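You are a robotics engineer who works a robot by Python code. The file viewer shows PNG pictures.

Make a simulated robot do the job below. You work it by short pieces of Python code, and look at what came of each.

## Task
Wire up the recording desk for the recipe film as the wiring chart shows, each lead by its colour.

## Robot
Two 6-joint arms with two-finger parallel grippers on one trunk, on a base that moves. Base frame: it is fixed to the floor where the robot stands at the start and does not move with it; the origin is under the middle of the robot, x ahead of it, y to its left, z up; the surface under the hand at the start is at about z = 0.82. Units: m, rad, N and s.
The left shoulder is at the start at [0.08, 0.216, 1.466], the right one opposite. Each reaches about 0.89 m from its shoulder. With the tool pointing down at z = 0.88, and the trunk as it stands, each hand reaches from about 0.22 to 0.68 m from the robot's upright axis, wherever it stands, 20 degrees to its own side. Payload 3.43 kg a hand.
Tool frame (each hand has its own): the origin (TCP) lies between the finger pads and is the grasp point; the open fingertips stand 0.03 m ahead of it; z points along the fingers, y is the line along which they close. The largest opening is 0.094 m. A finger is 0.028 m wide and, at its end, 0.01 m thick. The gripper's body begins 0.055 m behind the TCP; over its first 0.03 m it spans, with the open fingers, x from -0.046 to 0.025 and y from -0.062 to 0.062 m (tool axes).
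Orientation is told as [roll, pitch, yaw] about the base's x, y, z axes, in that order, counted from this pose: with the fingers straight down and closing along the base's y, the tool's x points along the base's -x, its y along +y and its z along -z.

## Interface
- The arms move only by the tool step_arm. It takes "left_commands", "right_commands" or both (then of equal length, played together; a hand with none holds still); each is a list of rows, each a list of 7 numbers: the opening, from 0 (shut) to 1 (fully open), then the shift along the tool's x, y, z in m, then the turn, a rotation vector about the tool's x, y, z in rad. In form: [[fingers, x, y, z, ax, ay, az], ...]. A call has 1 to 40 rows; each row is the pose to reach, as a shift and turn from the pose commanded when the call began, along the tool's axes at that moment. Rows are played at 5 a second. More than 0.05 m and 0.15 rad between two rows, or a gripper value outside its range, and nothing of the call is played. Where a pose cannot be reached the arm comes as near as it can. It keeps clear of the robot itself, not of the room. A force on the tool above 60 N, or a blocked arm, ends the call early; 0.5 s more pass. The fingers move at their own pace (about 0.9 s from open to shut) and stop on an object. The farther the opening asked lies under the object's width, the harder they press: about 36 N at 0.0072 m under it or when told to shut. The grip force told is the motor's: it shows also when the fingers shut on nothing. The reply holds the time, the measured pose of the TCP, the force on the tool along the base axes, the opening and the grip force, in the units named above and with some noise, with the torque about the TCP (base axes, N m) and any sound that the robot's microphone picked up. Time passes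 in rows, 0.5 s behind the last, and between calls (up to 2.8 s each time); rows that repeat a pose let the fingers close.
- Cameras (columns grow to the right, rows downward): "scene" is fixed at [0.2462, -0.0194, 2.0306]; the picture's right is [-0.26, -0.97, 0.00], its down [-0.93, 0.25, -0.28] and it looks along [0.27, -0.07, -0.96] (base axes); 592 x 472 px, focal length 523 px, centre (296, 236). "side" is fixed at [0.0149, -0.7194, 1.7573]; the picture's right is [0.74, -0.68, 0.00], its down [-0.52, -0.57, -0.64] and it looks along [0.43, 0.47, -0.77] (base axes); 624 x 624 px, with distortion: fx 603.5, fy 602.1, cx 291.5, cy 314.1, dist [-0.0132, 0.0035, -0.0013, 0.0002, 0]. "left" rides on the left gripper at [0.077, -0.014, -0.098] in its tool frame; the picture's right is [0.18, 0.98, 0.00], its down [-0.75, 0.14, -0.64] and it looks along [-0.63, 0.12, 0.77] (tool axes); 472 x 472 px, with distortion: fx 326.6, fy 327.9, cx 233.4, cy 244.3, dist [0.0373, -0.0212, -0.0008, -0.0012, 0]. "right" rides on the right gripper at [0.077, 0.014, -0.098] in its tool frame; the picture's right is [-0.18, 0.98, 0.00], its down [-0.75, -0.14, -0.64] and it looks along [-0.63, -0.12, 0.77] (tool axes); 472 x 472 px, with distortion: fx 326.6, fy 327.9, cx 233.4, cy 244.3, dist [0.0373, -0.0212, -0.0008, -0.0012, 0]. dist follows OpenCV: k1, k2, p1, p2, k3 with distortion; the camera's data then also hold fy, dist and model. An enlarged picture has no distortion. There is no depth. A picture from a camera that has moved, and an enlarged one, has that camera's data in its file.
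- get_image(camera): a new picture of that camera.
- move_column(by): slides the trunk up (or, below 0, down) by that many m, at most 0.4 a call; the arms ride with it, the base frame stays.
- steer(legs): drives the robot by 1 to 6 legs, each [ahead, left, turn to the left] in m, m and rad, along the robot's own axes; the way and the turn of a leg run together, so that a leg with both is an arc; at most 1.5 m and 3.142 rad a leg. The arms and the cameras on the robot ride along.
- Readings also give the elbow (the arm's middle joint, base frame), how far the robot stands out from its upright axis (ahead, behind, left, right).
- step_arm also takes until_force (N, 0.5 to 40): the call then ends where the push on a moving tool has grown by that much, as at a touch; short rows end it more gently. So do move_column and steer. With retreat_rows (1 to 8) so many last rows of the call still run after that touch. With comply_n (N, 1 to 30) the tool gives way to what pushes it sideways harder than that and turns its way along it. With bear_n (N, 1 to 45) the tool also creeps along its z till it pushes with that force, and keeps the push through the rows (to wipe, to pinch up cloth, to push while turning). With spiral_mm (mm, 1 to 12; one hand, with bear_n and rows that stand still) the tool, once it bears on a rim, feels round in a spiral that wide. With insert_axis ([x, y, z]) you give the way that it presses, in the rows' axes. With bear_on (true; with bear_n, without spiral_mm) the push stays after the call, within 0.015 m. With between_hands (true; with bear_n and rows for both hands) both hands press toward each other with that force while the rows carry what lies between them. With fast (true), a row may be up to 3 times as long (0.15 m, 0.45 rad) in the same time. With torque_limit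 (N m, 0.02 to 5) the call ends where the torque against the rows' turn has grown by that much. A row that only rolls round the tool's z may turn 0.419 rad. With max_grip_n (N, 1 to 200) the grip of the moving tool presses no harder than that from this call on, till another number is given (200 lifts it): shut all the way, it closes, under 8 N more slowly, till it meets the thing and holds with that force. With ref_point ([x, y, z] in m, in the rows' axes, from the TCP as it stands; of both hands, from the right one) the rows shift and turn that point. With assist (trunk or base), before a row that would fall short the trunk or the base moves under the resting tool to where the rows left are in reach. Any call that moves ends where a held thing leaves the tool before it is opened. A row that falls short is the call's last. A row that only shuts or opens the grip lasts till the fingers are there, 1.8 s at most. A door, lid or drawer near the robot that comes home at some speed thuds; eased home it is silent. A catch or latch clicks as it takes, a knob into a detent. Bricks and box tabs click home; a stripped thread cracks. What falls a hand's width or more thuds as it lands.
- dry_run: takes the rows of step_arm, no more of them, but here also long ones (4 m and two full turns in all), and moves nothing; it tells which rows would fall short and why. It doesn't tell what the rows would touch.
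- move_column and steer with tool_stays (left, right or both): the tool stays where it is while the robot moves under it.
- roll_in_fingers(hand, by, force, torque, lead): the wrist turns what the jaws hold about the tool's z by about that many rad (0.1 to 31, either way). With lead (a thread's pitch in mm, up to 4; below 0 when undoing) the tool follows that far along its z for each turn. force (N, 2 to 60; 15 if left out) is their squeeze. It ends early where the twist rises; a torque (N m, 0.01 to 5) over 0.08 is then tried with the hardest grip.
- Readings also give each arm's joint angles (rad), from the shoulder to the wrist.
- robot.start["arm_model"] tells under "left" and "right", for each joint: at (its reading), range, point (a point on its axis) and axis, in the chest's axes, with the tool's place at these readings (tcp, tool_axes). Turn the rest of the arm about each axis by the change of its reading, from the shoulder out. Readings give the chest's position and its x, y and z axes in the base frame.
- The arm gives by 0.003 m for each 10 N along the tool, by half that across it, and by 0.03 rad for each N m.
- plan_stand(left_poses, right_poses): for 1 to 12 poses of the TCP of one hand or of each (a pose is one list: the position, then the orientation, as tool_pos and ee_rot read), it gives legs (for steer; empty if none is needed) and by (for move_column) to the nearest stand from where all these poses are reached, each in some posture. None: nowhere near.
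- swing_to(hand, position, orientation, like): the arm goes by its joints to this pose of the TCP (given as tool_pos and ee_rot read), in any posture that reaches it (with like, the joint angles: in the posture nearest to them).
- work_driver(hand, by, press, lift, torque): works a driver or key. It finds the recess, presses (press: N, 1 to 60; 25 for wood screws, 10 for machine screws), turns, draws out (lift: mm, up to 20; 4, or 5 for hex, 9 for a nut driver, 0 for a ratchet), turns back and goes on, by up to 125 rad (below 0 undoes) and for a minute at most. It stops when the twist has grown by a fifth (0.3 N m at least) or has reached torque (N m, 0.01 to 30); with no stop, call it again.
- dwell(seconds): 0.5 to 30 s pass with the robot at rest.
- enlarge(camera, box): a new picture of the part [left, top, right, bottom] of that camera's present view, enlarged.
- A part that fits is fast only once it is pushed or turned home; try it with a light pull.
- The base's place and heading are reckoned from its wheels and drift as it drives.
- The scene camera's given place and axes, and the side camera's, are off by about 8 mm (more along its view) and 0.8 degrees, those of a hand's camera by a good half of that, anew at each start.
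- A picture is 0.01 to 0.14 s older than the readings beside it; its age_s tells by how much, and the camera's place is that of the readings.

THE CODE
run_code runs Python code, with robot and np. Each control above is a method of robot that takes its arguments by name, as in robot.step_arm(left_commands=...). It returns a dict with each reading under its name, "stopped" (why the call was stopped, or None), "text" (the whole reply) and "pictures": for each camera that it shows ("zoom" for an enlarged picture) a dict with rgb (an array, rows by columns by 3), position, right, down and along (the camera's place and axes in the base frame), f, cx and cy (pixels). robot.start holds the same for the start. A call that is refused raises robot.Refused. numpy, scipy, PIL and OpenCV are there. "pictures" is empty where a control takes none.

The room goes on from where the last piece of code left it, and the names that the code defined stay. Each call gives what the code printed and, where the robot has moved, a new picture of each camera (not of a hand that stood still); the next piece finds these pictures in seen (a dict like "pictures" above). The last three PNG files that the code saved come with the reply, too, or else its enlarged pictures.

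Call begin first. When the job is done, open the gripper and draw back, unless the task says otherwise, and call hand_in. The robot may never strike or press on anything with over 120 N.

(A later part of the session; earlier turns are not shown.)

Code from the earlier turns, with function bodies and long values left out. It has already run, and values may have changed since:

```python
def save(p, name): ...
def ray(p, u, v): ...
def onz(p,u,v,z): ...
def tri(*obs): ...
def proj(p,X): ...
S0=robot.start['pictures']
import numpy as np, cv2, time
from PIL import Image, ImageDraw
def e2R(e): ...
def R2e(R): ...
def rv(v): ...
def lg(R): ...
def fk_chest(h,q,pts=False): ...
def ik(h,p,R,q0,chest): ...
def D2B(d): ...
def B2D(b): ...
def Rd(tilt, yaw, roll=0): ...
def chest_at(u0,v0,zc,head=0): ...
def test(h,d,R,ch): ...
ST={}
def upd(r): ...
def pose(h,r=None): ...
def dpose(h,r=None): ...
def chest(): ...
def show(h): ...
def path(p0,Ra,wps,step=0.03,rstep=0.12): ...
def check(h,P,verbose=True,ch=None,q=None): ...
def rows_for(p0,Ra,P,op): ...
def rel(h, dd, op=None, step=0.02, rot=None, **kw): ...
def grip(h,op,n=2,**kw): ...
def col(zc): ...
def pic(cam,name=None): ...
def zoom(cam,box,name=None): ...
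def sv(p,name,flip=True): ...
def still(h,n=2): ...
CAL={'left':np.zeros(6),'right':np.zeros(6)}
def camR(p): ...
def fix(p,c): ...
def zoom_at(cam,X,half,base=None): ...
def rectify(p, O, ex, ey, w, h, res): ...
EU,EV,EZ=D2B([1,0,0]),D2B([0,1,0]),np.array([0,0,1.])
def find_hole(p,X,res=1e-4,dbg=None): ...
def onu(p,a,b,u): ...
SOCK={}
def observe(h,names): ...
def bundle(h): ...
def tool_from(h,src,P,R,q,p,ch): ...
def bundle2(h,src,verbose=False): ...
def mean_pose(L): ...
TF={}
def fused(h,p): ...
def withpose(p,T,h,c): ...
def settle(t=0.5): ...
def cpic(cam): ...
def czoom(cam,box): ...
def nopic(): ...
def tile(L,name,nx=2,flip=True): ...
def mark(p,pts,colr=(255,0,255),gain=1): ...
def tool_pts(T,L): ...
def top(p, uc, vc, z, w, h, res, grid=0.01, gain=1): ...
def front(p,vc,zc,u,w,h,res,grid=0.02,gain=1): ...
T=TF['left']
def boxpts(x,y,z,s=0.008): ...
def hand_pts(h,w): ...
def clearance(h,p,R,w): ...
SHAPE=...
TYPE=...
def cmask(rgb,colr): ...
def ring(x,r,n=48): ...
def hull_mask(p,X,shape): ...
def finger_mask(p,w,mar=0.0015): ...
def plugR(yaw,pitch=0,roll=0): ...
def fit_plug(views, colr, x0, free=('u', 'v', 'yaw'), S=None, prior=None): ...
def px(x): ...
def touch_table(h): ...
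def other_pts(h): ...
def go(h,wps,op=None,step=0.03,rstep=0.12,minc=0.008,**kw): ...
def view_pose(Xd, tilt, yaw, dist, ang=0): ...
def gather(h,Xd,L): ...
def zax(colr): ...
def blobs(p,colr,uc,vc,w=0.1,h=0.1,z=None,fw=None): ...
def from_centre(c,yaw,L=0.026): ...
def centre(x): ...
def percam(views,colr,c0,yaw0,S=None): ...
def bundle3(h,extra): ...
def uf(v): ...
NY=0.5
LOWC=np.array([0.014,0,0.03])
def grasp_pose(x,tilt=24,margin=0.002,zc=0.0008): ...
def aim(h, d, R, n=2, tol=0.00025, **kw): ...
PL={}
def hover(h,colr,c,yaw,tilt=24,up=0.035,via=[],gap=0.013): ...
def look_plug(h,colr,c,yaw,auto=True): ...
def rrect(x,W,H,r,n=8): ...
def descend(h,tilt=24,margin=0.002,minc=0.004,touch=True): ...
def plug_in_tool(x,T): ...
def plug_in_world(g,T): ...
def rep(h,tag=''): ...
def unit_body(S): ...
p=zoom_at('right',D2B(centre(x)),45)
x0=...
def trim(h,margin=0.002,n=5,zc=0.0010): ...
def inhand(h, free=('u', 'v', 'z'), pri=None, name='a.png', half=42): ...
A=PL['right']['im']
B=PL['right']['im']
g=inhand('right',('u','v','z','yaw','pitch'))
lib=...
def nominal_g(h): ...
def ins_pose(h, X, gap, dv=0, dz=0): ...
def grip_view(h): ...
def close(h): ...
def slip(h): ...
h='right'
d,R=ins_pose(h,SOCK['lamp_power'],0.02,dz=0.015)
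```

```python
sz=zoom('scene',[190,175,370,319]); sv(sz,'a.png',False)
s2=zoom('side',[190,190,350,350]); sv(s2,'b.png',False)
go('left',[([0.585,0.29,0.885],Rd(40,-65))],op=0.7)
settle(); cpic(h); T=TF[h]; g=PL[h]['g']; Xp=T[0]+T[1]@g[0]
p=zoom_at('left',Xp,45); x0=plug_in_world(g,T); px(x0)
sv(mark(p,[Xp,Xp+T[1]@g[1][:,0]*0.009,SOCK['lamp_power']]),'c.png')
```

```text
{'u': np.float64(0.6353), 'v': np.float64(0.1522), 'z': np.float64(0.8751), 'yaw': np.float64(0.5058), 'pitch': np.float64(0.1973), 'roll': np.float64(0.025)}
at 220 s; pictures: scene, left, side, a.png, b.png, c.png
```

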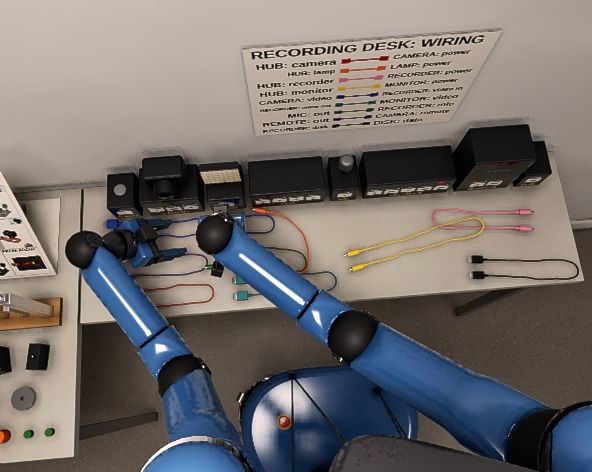

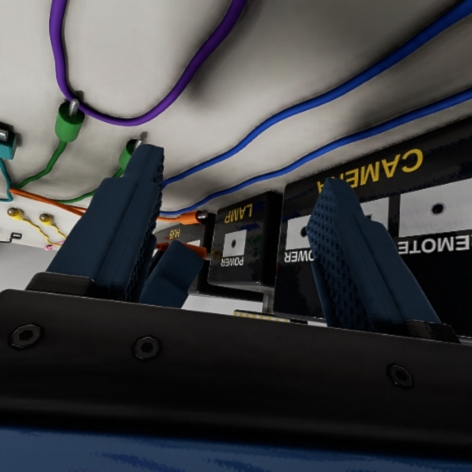

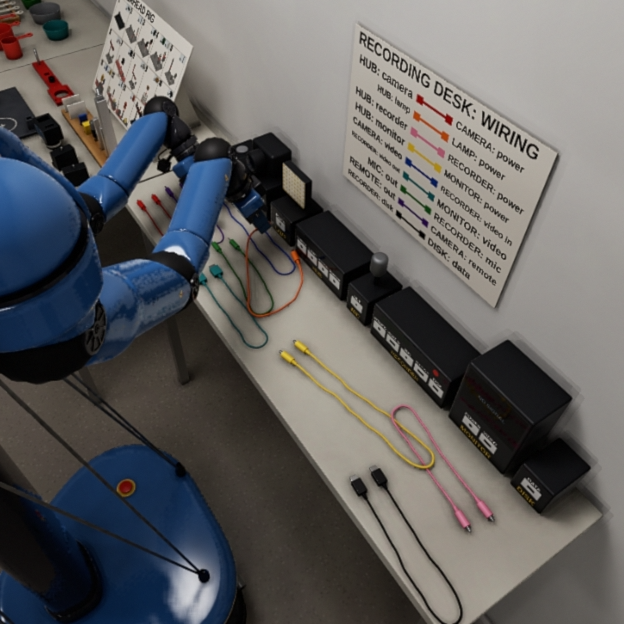

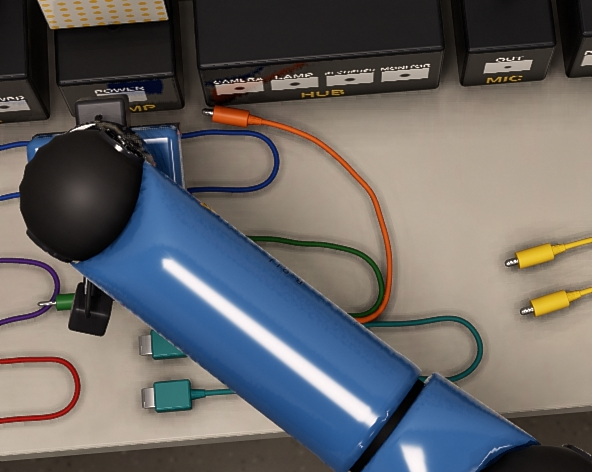

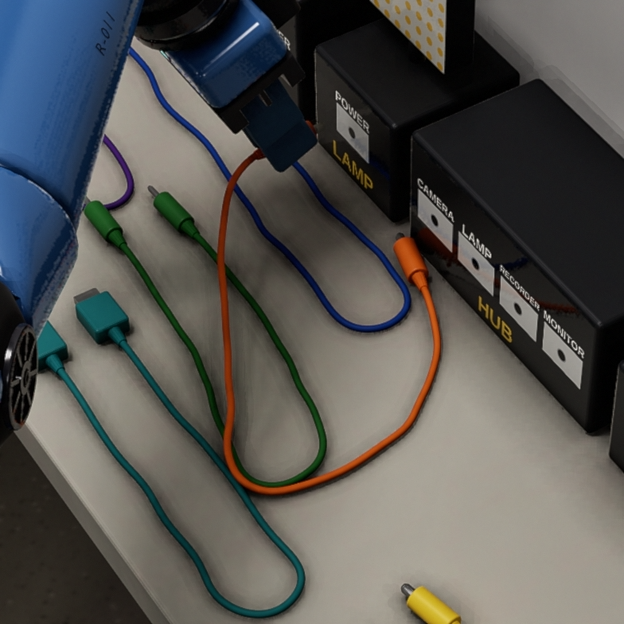

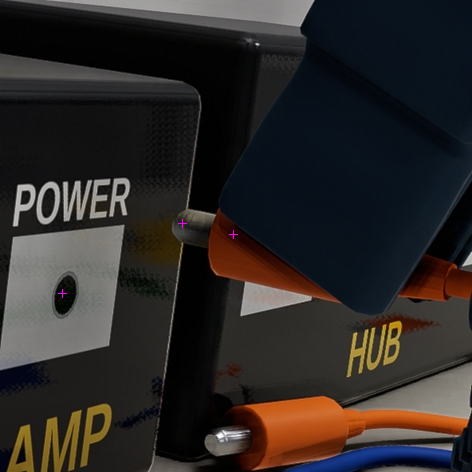

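```python
lib = r'''
def sight(h,name,X=None):
    X=SOCK[name] if X is None else X
    p=zoom_at(h,X,45)
    if p is None: return None
    o=find_hole(p,X)
    if o is None: sv(p,'fail.png'); return None
    return o[0],o[2]
def pin_err(h,X):
    # pin tip relative to socket centre in desk axes (mm), from the fused pose
    settle(); cpic(h); T=TF[h]; g=PL[h]['g']; S=SHAPE[TYPE[PL[h]['colr']]]
    return B2D(T[0]+T[1]@(g[0]+g[1][:,0]*S['pin'])-X)*1e3
'''
open('lib14.py','w').write(lib); exec(lib)
Xs=[]
for dv in (-0.04,-0.035):
    d,R=ins_pose(h,SOCK['lamp_power'],0.015,dv=dv); go(h,[(d,R)],step=0.01); settle(); o=sight(h,'lamp_power'); print(o and (B2D(o[0]),o[1])); 
    if o: Xs.append(o[0])
print(B2D(SOCK['lamp_power']))
X=np.mean(Xs,0) if Xs else SOCK['lamp_power']
d,R=ins_pose(h,X,0.012); go(h,[(d,R)],step=0.01); 
d,R=ins_pose(h,X,0.003); aim(h,d,R,n=3,tol=0.0006); print(pin_err(h,X))
T=TF[h]; g=PL[h]['g']; Xp=T[0]+T[1]@g[0]
p=zoom_at('left',Xp,40); sv(mark(p,[Xp,Xp+T[1]@g[1][:,0]*0.009,X]),'c.png')
```

```text
(array([0.6636, 0.1535, 0.8609]), (np.float64(0.007), np.float64(0.006900000000000001)))
(array([0.6636, 0.1533, 0.8613]), (np.float64(0.007), np.float64(0.0068000000000000005)))
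[0.6636 0.1537 0.8602]
[-3.0362 -0.1403  0.3738]
at 229 s; pictures: scene, right, side, c.png
```

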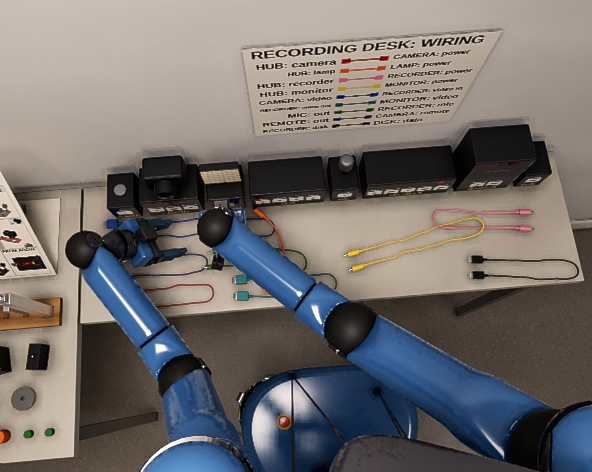

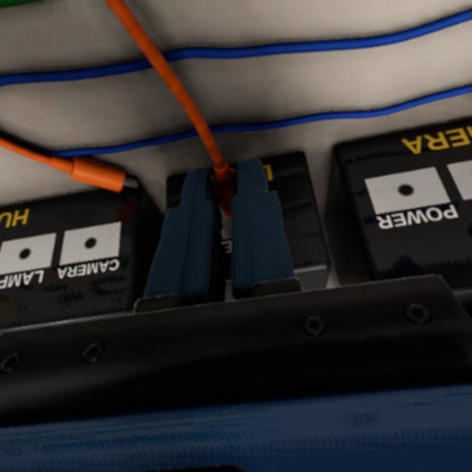

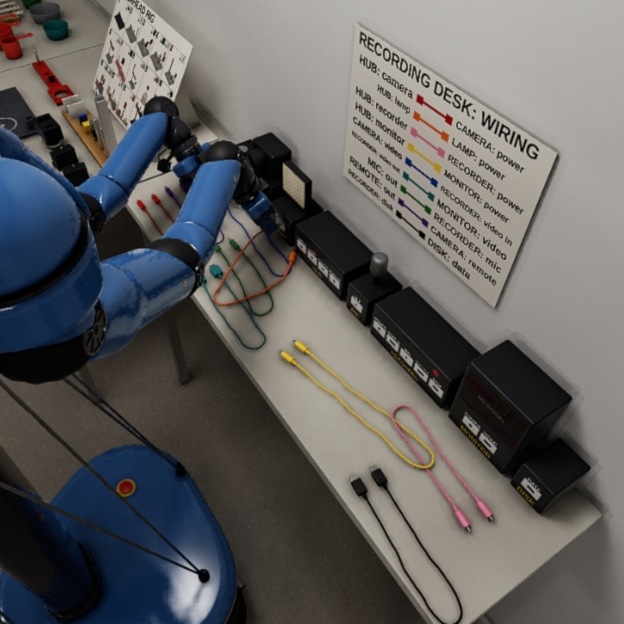

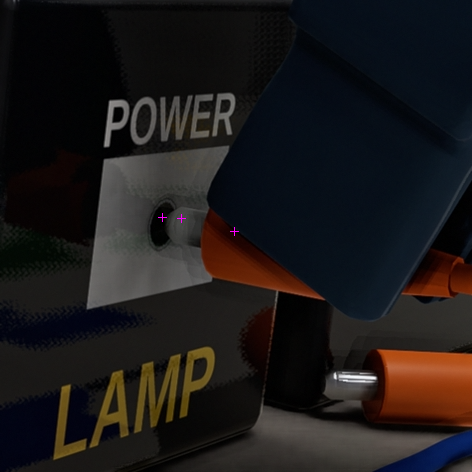

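```python
lib = r'''
def sounds(r):
    return [l for l in r['text'].split('\n') if any(w in l.lower() for w in('sound','click','thud','heard','crack','snap'))]
def push(h,X,dist,F,step=0.0008):
    n=B2D(plugR(NY)[:,0]); r=rel(h,n*dist,step=step,until_force=F); s=sounds(r); f=B2D(r[h+'_ft_force']).round(1)
    e=pin_err(h,X); print('push %.1f mm lim %.0f -> tip'%(dist*1e3,F),e.round(1),'F end',f,'F',B2D(ST[h+'_mean force']).round(1),s,sounds(ST['last']) if 'last' in ST else '')
    return e,r
'''
open('lib15.py','w').write(lib); exec(lib)
e,r=push(h,X,0.010,5)
print(r['text'])
p=zoom_at('left',Xp,40); T=TF[h]; Xp=T[0]+T[1]@g[0]; w=ST['right_width']
sv(mark(p,[Xp,X]+[T[0]+T[1]@[x_,w/2+0.01,0.03] for x_ in(-.014,.014)]),'c.png')
```

```text
STOP stopped in row 12 (right hand): the force on the tool changed by as much as was asked; the commanded pose now lies on the row's line, as far along as the tool got
push 10.0 mm lim 5 -> tip [ 1.1 -0.2 -0.5] F end [ 0.6  0.1 -0.1] F [-0.5 -0.4 -0. ] [] 
time: 231.8
left_tool_pos: [0.6248, 0.186, 0.885]
left_ee_rot: [0.005, -0.7, -1.317]
left_ft_force: [-0.4, -0.9, -0.1]
left_moment: [0.0, -0.02, -0.02]
left_width: 0.066
left_gripper_force: 0.2
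left_joint angles: [0.597, 0.365, 0.0, 1.429, 0.723, -1.848, -1.557]
left_elbow: [0.3002, 0.1826, 1.009]
right_tool_pos: [0.6466, 0.042, 0.8886]
right_ee_rot: [0.006, -0.417, -0.168]
right_ft_force: [0.6, 0.0, -0.1]
right_moment: [0.01, 0.05, 0.03]
right_width: 0.0114
right_gripper_force: 36.3
right_joint angles: [-0.817, 0.82, 0.0, 0.752, -0.307, -1.285, 0.859]
right_elbow: [0.3126, -0.1369, 1.1125]
right joints allow a turn about the tool's z of: [2.094, -3.84]
trunk travel left (down, up): [-0.664, 0.176]
robot x, y, heading: [0.0383, -0.0862, -0.164]
stands out: [0.604, 0.383, 0.551, 0.354]
chest position: [0.0367, -0.0866, 1.3321]
chest axes: [[0.9858, -0.1681, 0.0], [0.1681, 0.9858, 0.0], [0.0, 0.0, 1.0]]
stopped in row 12 (right hand): the force on the tool changed by as much as was asked; the commanded pose now lies on the row's line, as far along as the tool got
at 232 s; pictures: scene, right, side, c.png
```

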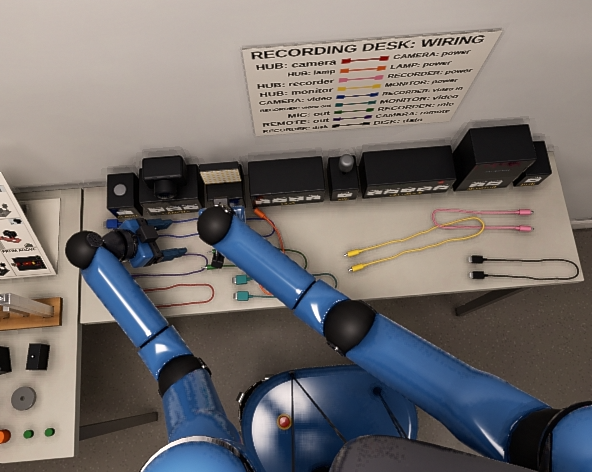

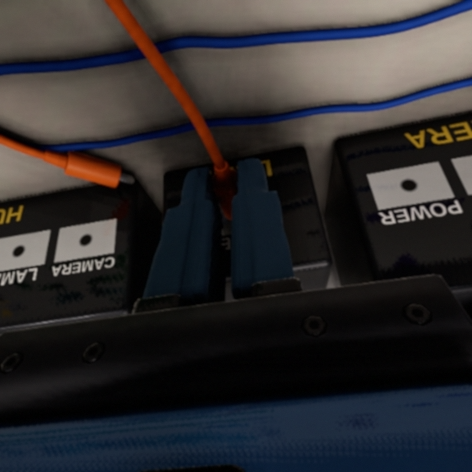

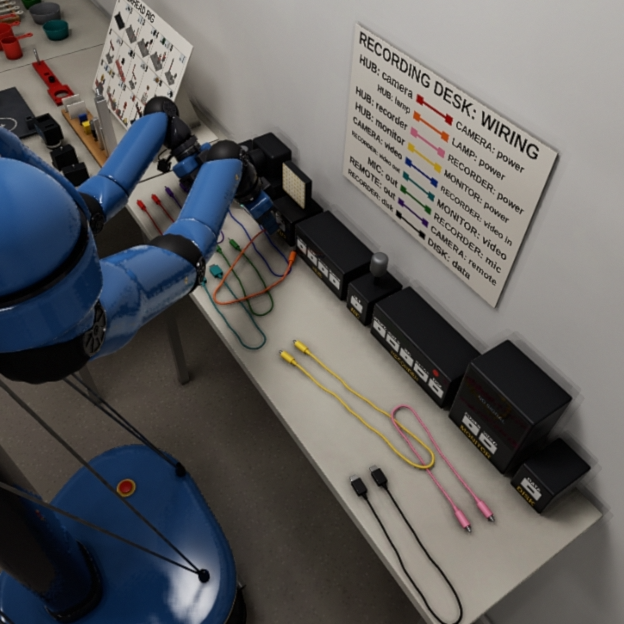

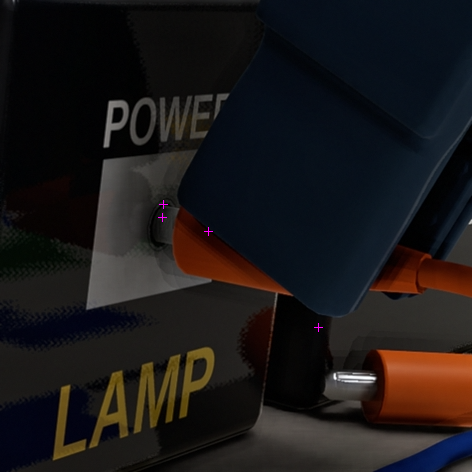

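```python
e,r=push(h,X,0.012,16)
print([l for l in r['text'].split('\n')][-3:])
p=zoom_at('left',X,40); T=TF[h]; Xp=T[0]+T[1]@g[0]
A=mark(p,[Xp,X]); tile([A,slip(h)[1]],'c.png')
```

```text
push 12.0 mm lim 16 -> tip [ 7.7  0.9 -0.4] F end [-12.3  -1.    3.7] F [-12.6  -2.5   1.9] ['heard: snap'] 
['chest position: [0.0351, -0.0849, 1.3327]', 'chest axes: [[0.9858, -0.1681, 0.0019], [0.1681, 0.9858, 0.0003], [-0.0019, 0.0, 1.0]]', 'heard: snap']
slip: top rows 368 383 w 0.0114
at 237 s; pictures: scene, right, side, c.png
```

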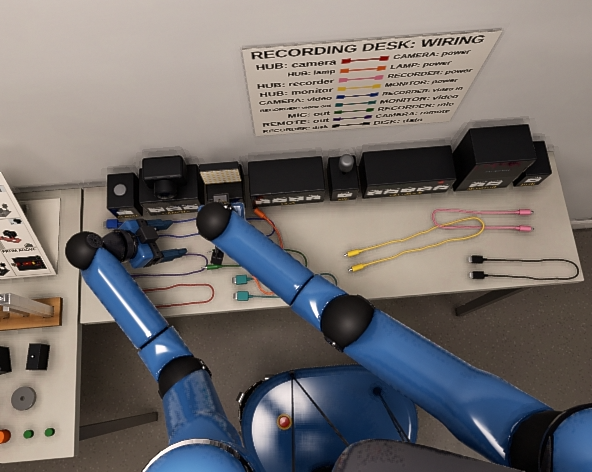

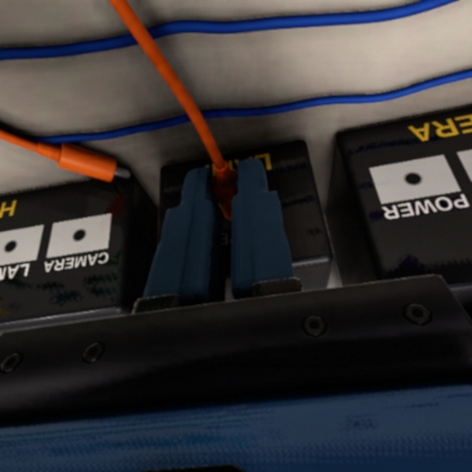

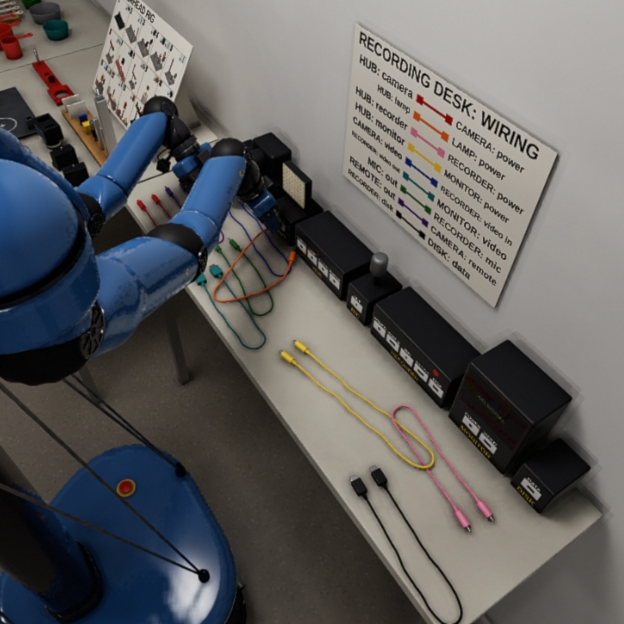

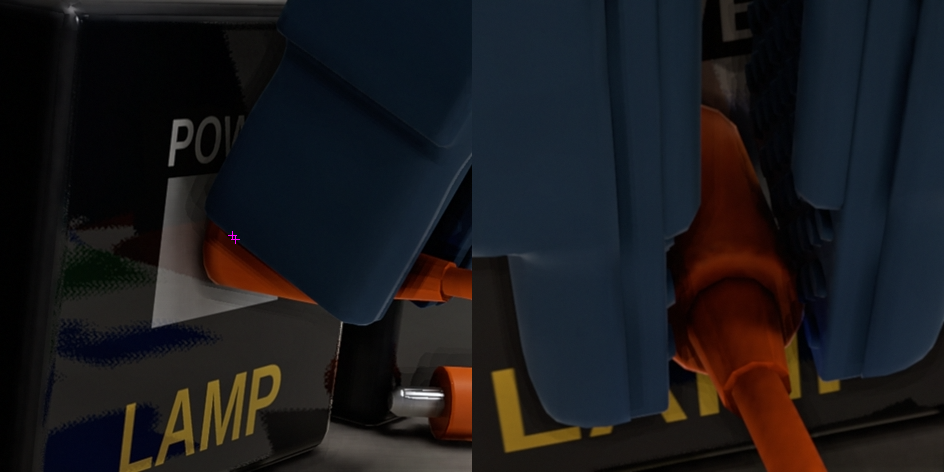

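```python
lib = r'''
def relax(h,n=4,k=2600.):
    for i in range(n):
        settle(); f=B2D(ST[h+'_mean force'])
        if np.abs(f).max()<1.3: break
        rel(h,np.clip(f/np.array([k,5000.,4000.]),-0.008,0.008),step=0.002)
    settle(); return B2D(ST[h+'_mean force']).round(1)
def tug(h,X):
    print('relaxed',relax(h)); e0=pin_err(h,X)
    r=rel(h,[-0.0015,0,0],step=0.0005); e1=pin_err(h,X); f=B2D(ST[h+'_mean force'])
    print('pull: tip %.1f -> %.1f'%(e0[0],e1[0]),'F',f.round(1),sounds(r))
    r=rel(h,[0.0025,0,0],step=0.0008); print('relaxed',relax(h),sounds(r)); return f[0]
def release(h,up=0.05,back=0.02,gap=0.009):
    S=SHAPE[TYPE[PL[h]['colr']]]
    r=grip(h,(S['W']+gap)/0.094,1); s=sounds(r)
    r=rel(h,[-0.003,0,0.02],step=0.004,until_force=4); s+=sounds(r)
    assert not r['stopped']
    r=rel(h,[-back+0.003,0,up-0.02],step=0.01); s+=sounds(r); print('released',s,ST[h+'_width'])
'''
open('lib16.py','w').write(lib); exec(lib)
f=tug(h,X)
release(h)
settle(); p=zoom_at('left',X,45); sv(p,'c.png')
```

```text
relaxed [-0.9  0.3 -1.5]
pull: tip 7.0 -> 6.9 F [2.  1.3 0.5] []
relaxed [-2.4 -0.3 -1.4] []
released [] 0.0222
at 254 s; pictures: scene, right, side, c.png
```

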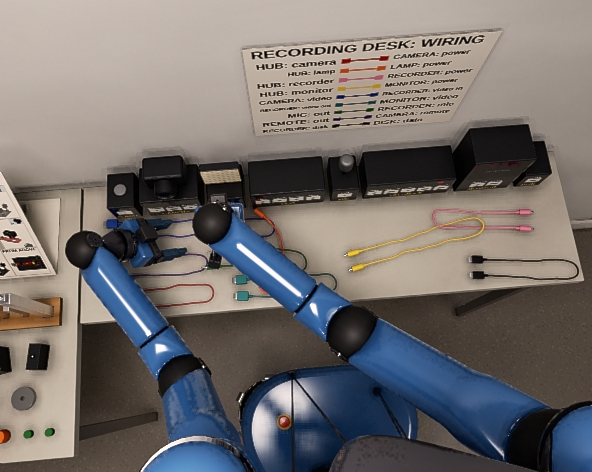

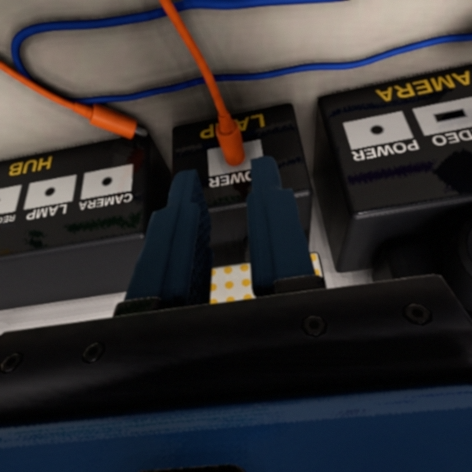

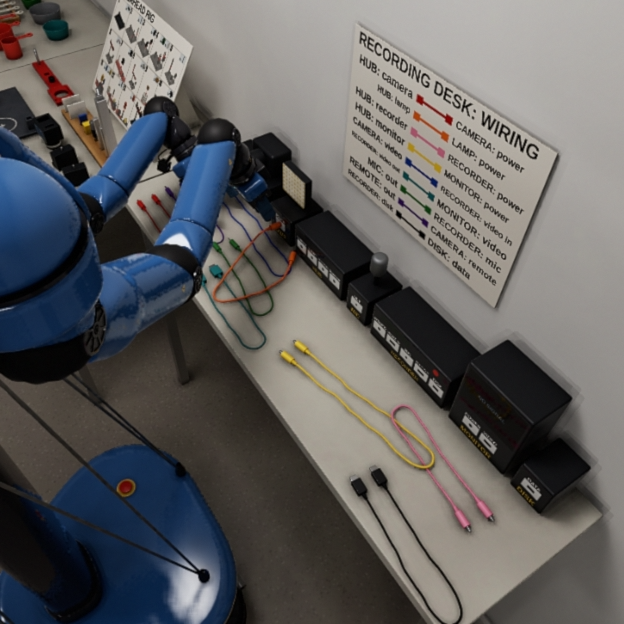

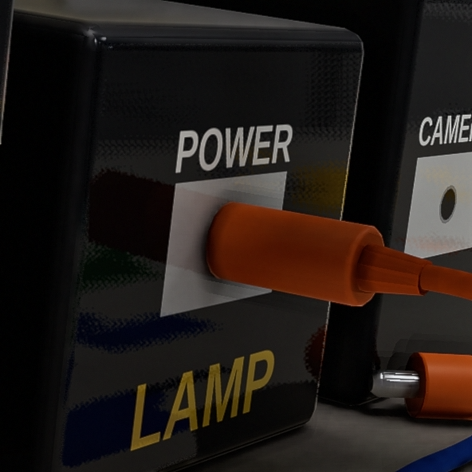

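```python
M=camR(S0['scene']); CAL['scene']=np.r_[0,0,0,M.T@D2B([-0.006,0.003,0])]
lib = r'''
def deskmap(vc,w=0.5,name='a.png',res=5e-4,uc=0.55,hh=0.32):
    base=cpic('scene'); C=[D2B([uc+a*hh/2,vc+b*w/2,0.825]) for a in(-1,1) for b in(-1,1)]
    uv=proj(base,np.array(C)); l,t=uv.min(0); r,b=uv.max(0); W=max(r-l,(b-t)*592/472); H=W*472/592
    cx,cy=(l+r)/2,(t+b)/2; l=np.clip(cx-W/2,0,592-W); t=np.clip(cy-H/2,0,472-H)
    p=czoom('scene',[l,t,l+W,t+H]); im=top(p,uc,vc,0.825,w,hh,res,0.05)
    if name: sv(im,name,False)
    return im,p
'''
open('lib17.py','w').write(lib); exec(lib)
go('right',[([0.58,0.1,0.97],Rd(24,0)),([0.55,-0.3,0.98],Rd(24,0))])
go('left',[([0.56,0.3,0.94],Rd(35,-40)),([0.55,0.40,0.98],Rd(30,0))],op=0.3)
im,p=deskmap(0.08,0.46)
```

```text
at 260 s; pictures: scene, right, left, side, a.png
```

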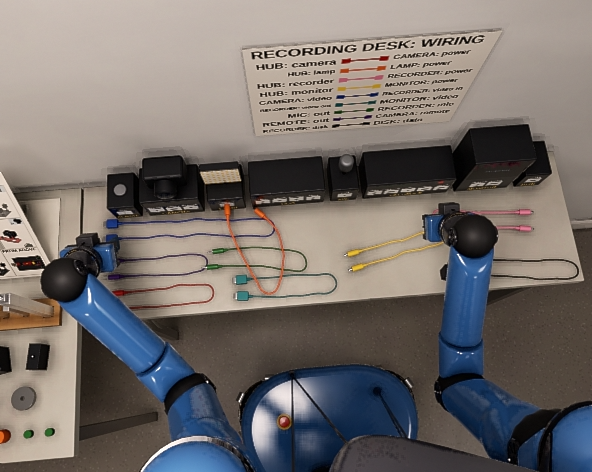

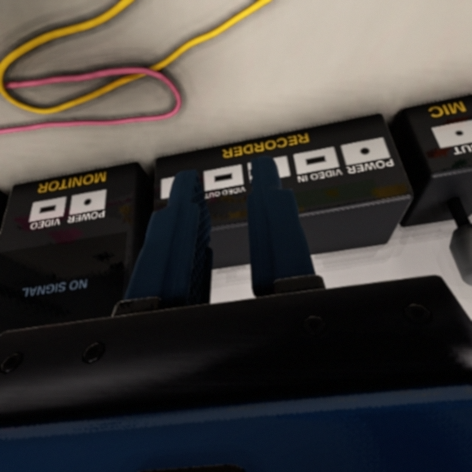

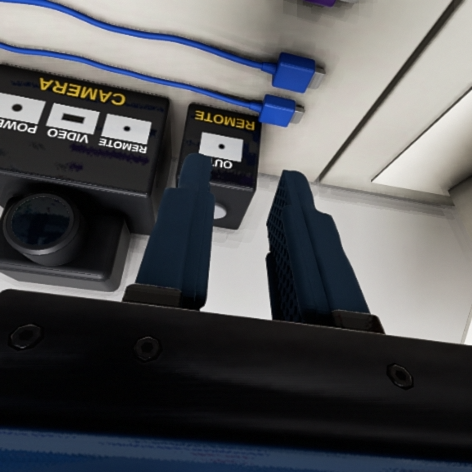

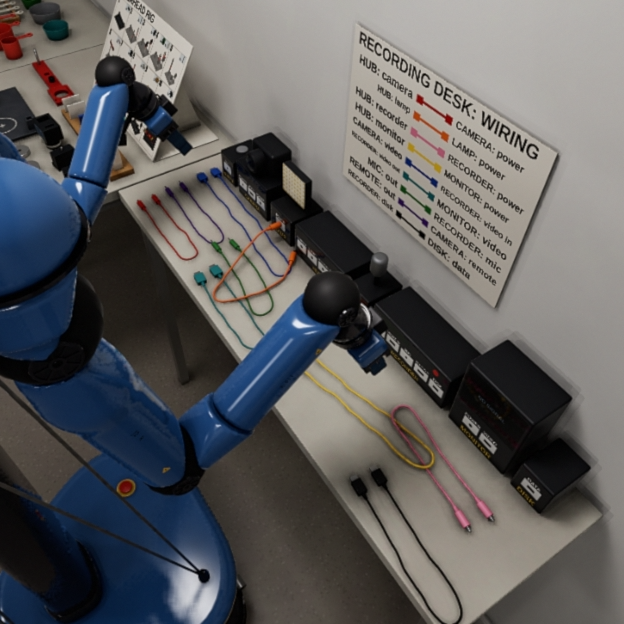

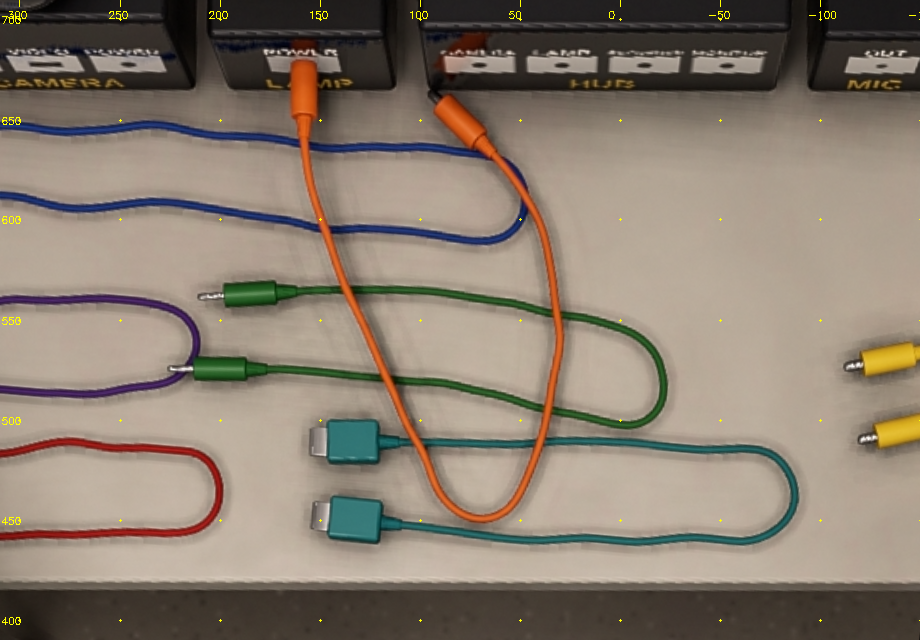

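```python
lib = r'''
def corner_pose(c,yaw,tilt=24):
    R=Rd(tilt,yaw); return B2D(D2B(c)-R@LOWC),R
def cable_at(p,colr,c,z,rad=0.012,fw=None):
    res=2e-4; m=cmask(p['rgb'],colr)&(finger_mask(p,fw)==0); q=dict(p); q['rgb']=(m*255).astype('u1')
    im,f=rectify(q,D2B([c[0],c[1],z]),-EV,-EU,2*rad,2*rad,res); jj,ii=np.nonzero(im>127)
    P=B2D(np.array([f(i,j) for i,j in zip(ii,jj)]))[:,:2]; P=P[np.hypot(*(P-np.array(c[:2])).T)<rad]
    mu=P.mean(0); w,Vv=np.linalg.eigh(np.cov(P.T)); a=Vv[:,1]
    return mu+a*((np.array(c[:2])-mu)@a),np.degrees(np.arctan2(a[1],a[0]))
'''
open('lib18.py','w').write(lib); exec(lib)
col(1.38)
h='left'
d,R=corner_pose([0.572,0.032,0.86],5)
go(h,[([0.56,0.06,0.96],Rd(24,0)),(d,R)],op=0.22); settle()
p=zoom_at(h,D2B([0.59,0.04,0.825]),80)
print(cable_at(p,'orange',[0.577,0.032],0.825))
tile([p['rgb'][::-1,::-1],top(p,0.59,0.04,0.825,0.1,0.1,2.12e-4)],'a.png',flip=False)
```

```text
(array([0.5768, 0.0333]), np.float64(-170.28961333809437))
at 265 s; pictures: scene, left, side, a.png
```

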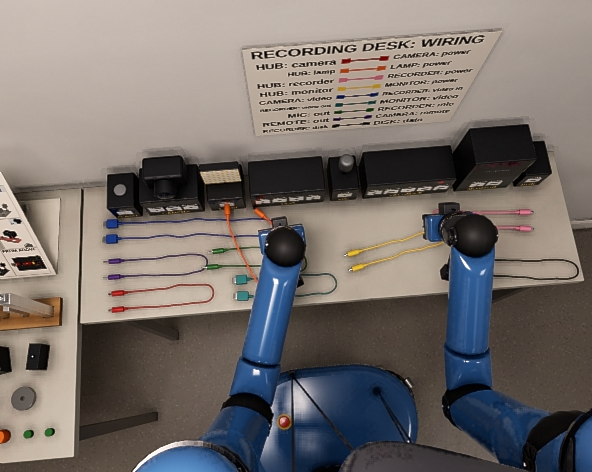

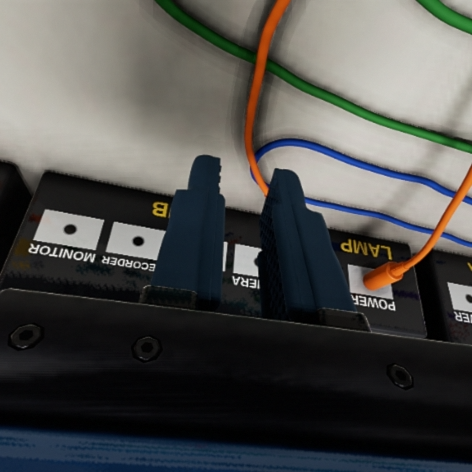

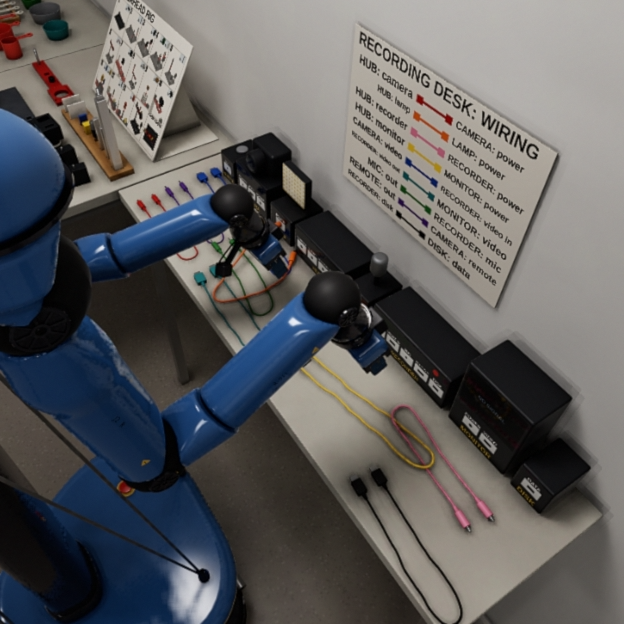

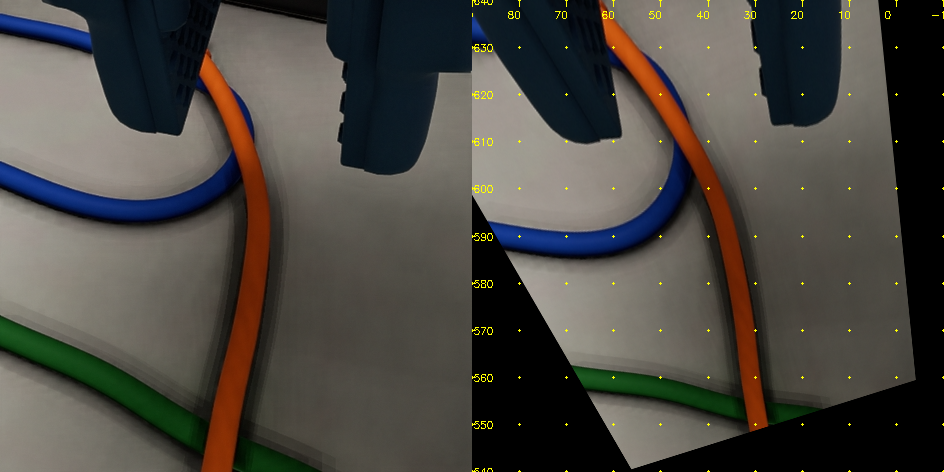

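```python
lib = r'''
def pinch(h,c,yaw,op=0.17,tilt=24,z=0.8212,minc=0.003):
    d,R=corner_pose([c[0],c[1],z],yaw,tilt)
    cl=[k for k in clearance(h,D2B(d),R,op*0.094) if k[1:]!=('finger','table')][0]; assert cl[0]>minc,cl
    go(h,[(d+[0,0,0.018],R)],op=op,minc=minc); aim(h,d+[0,0,0.018],R,n=1)
    r=rel(h,[0,0,-0.018],step=0.002,until_force=3); settle(); cpic(h); T=TF[h]; print('corner',B2D(T[0]+T[1]@LOWC),ST[h+'_mean force'])
    grip(h,0.0,1,max_grip_n=15); settle(); print('pinch w',ST[h+'_width'],ST[h+'_gripper_force'])
def letgo(h,op=0.17,up=0.05):
    grip(h,op,1,max_grip_n=200); rel(h,[0,0,up],step=0.01)
'''
open('lib19.py','w').write(lib); exec(lib)
pinch(h,[0.570,0.0322],9)
A=cpic(h)
go(h,[corner_pose([0.568,0.03,0.85],9),corner_pose([0.538,-0.04,0.85],-30),corner_pose([0.538,-0.04,0.83],-30)],step=0.008,rstep=0.06,minc=0.003)
settle(); show(h); sv(A,'a.png')
```

```text
corner [0.5701 0.0323 0.8221] [-0.04, -0.35, 0.4]
pinch w 0.0032 14.1
left uvz [ 0.5382 -0.0403  0.8634] tilt,yaw,roll [ 24.1 -30.   -0.1] F(desk) [ 0.4  0.2 -1.1] w 0.0032 g 13.6 q [-0.39  0.02  0.    1.78  0.06 -1.38 -0.14] zc 1.3787 stop None
at 277 s; pictures: scene, left, side, a.png
```

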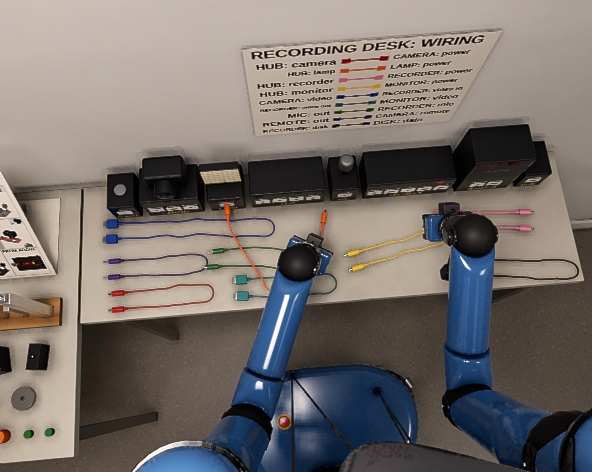

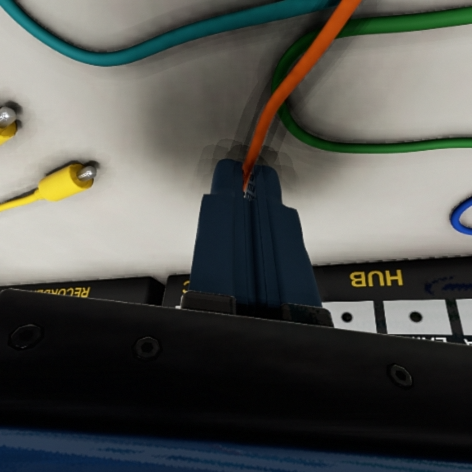

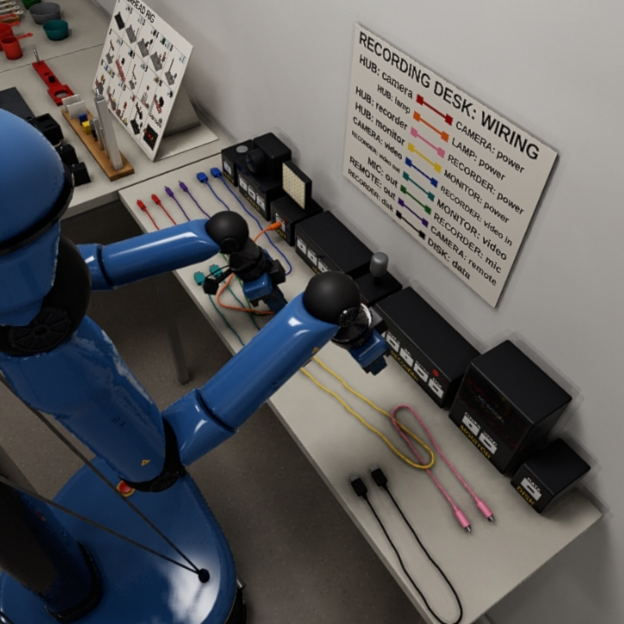

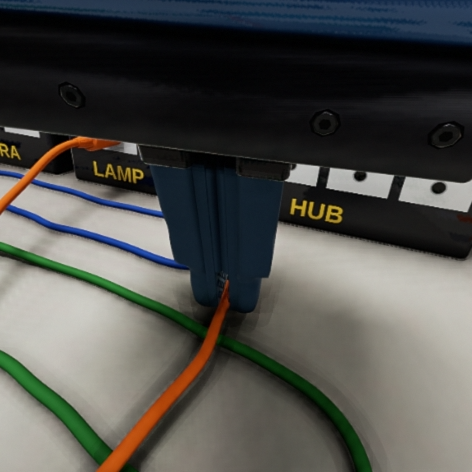

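```python
lib = r'''
def scene_plugs(colr,uc,vc,w=0.2):
    im,p=deskmap(vc,w,None,uc=uc,hh=w*0.8); out=[]
    for d,c,yaw in blobs(p,colr,uc,vc,w,w*0.8):
        if yaw is None: continue
        x,_=fit_plug([(p,None)],colr,from_centre(c,yaw),free=('u','v','yaw')); out.append((centre(x),x['yaw'])); print(colr,centre(x),'yaw %.1f inl %.2f'%(x['yaw'],x['inl']))
    return out
def look_plug(h,colr,c,yaw,auto=True):
    p=zoom_at(h,D2B([c[0],c[1],zax(colr)]),55); w=ST[h+'_width']
    x,im=fit_plug([(p,w)],colr,from_centre([c[0],c[1],zax(colr)],yaw),free=('u','v','yaw'))
    if x['inl']<0.75:
        b=blobs(p,colr,c[0],c[1],0.07,0.07,fw=w)
        if b:
            x2,im2=fit_plug([(p,w)],colr,from_centre(b[0][1],yaw),free=('u','v','yaw'))
            if x2['inl']>x['inl']: x,im=x2,im2
    print(colr,'centre',centre(x),'yaw %.1f inl %.2f n %d'%(x['yaw'],x['inl'],x['n'])); sv(im[0],'a.png')
    PL[h]=dict(colr=colr,x=x,yaw0=x['yaw'],im0=im[0]); return x
def descend(h,tilt=24,margin=0.002,minc=0.004):
    x=PL[h]['x']; d,R=grasp_pose(x,tilt,margin,0.001); PL[h]['tilt']=tilt
    c=[c for c in clearance(h,D2B(d),R,ST[h+'_width']) if c[1:]!=('finger','table')][0]; print('clear',c); assert c[0]>minc
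    go(h,[(d+[0,0,0.018],R)],minc=0.003); aim(h,d+[0,0,0.018],R,n=2,tol=0.0008)
    r=rel(h,[0,0,-0.017],step=0.002,until_force=3.0)
    if r['stopped']: raise RuntimeError('early touch')
def pick(h,tilt=24,margin=0.002,lift=0.02,minc=0.004):
    assert PL[h]['x']['inl']>0.6
    descend(h,tilt,margin,minc); trim(h,margin); A=np.array(Image.open('a.png'))[::-1,::-1]
    assert PL[h]['x']['inl']>0.6
    close(h); rel(h,[0,0,lift],step=0.005); B=slip(h)[1]; tile([A,B],'a.png')
'''
open('lib20.py','w').write(lib); exec(lib)
rel(h,[0,0,-0.005],step=0.002); letgo(h)
(c,yaw),=scene_plugs('orange',0.6,-0.06,0.14)[:1]
x=hover(h,'orange',c,yaw)
```

```text
orange [ 0.6173 -0.0622  0.8272] yaw -12.1 inl 1.00
orange centre [ 0.6177 -0.0636  0.8272] yaw -12.3 inl 0.99 n 110
at 283 s; pictures: scene, left, side, a.png
```

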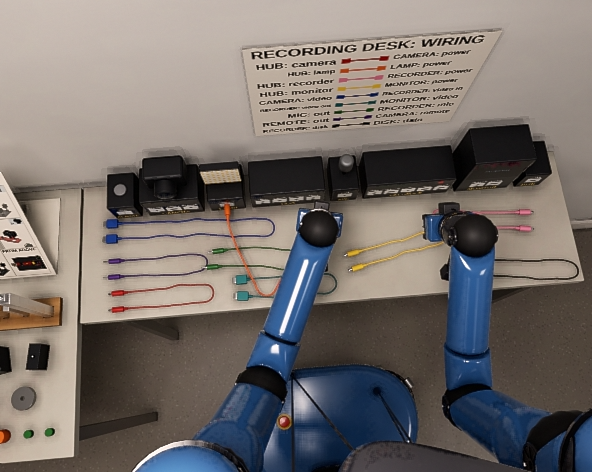

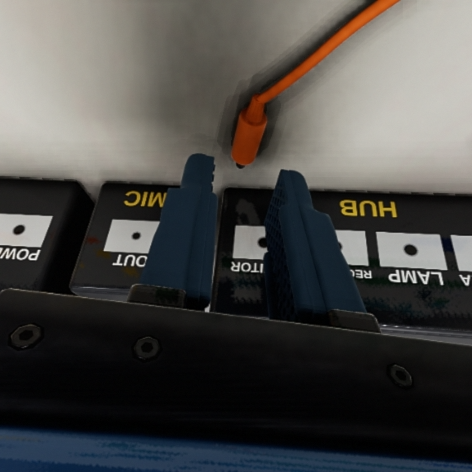

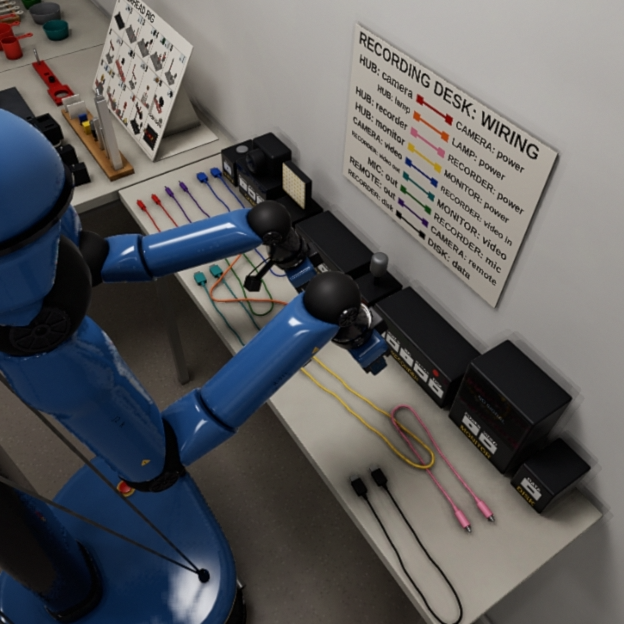

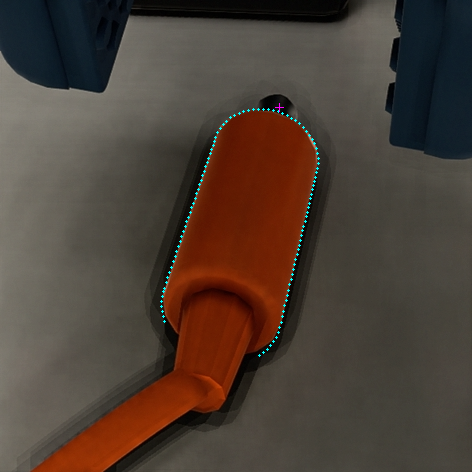

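```python
lib = r'''
TG={}
def lineup(h,name,via=[],side=None,step=0.015,gap=0.005):
    s=side or (0.035 if h=='left' else -0.035); Xs=[]
    first=True
    for dv,dz in [(s,0.03),(s*1.15,0.026),(s*0.5,0.045),(-s*1.2,0.03)]:
        d,R=ins_pose(h,SOCK[name],0.02,dv=dv,dz=dz); go(h,(via if first else [])+[(d,R)],step=step,rstep=0.08); first=False; settle()
        o=sight(h,name)
        if o and np.linalg.norm(o[0]-SOCK[name])<0.008: Xs.append(o[0]); print('hole',B2D(o[0]-SOCK[name])*1e3,np.round(o[1],4))
        if len(Xs)>=2: break
    assert Xs,'hole not seen'
    X=np.mean(Xs,0); TG[h]=X
    d,R=ins_pose(h,X,0.015,dz=0.03); d2,_=ins_pose(h,X,0.012)
    go(h,[(d,R)],step=0.01); r=go(h,[(d2,R)],step=0.004,until_force=3.5); assert not r['stopped']
    d,R=ins_pose(h,X,gap); aim(h,d,R,n=5,tol=0.0007); print('tip',pin_err(h,X).round(1),'F',B2D(ST[h+'_mean force']).round(1))
    return slip(h)
'''
open('lib21.py','w').write(lib); exec(lib)
pick(h); A=np.array(Image.open('a.png'))
L=lineup(h,'hub_lamp'); tile(L,'b.png')
```

```text
clear (0.032, 'finger', 'hub')
trim along -0.9 lat -0.1 z -1.0 Fz 0.1 inl 0.90 dyaw 0.2
trim along -0.5 lat -0.2 z 0.2 Fz -0.2 inl 0.90 dyaw 0.2
width 0.0113 force 36.0 F [0.18, -0.21, -0.05]
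plug in tool [-0.0133  0.      0.0352]
slip: top rows 375 378 w 0.0113
hole [ 0.     -0.6647  0.6167] [0.0071 0.0069]
hole [-0.     -1.1358  0.0179] [0.0071 0.0069]
tip [-4.6  0.   0.1] F [ 0.1  0.  -0.6]
slip: top rows 375 375 w 0.0113
at 308 s; pictures: scene, left, side, a.png, b.png
```

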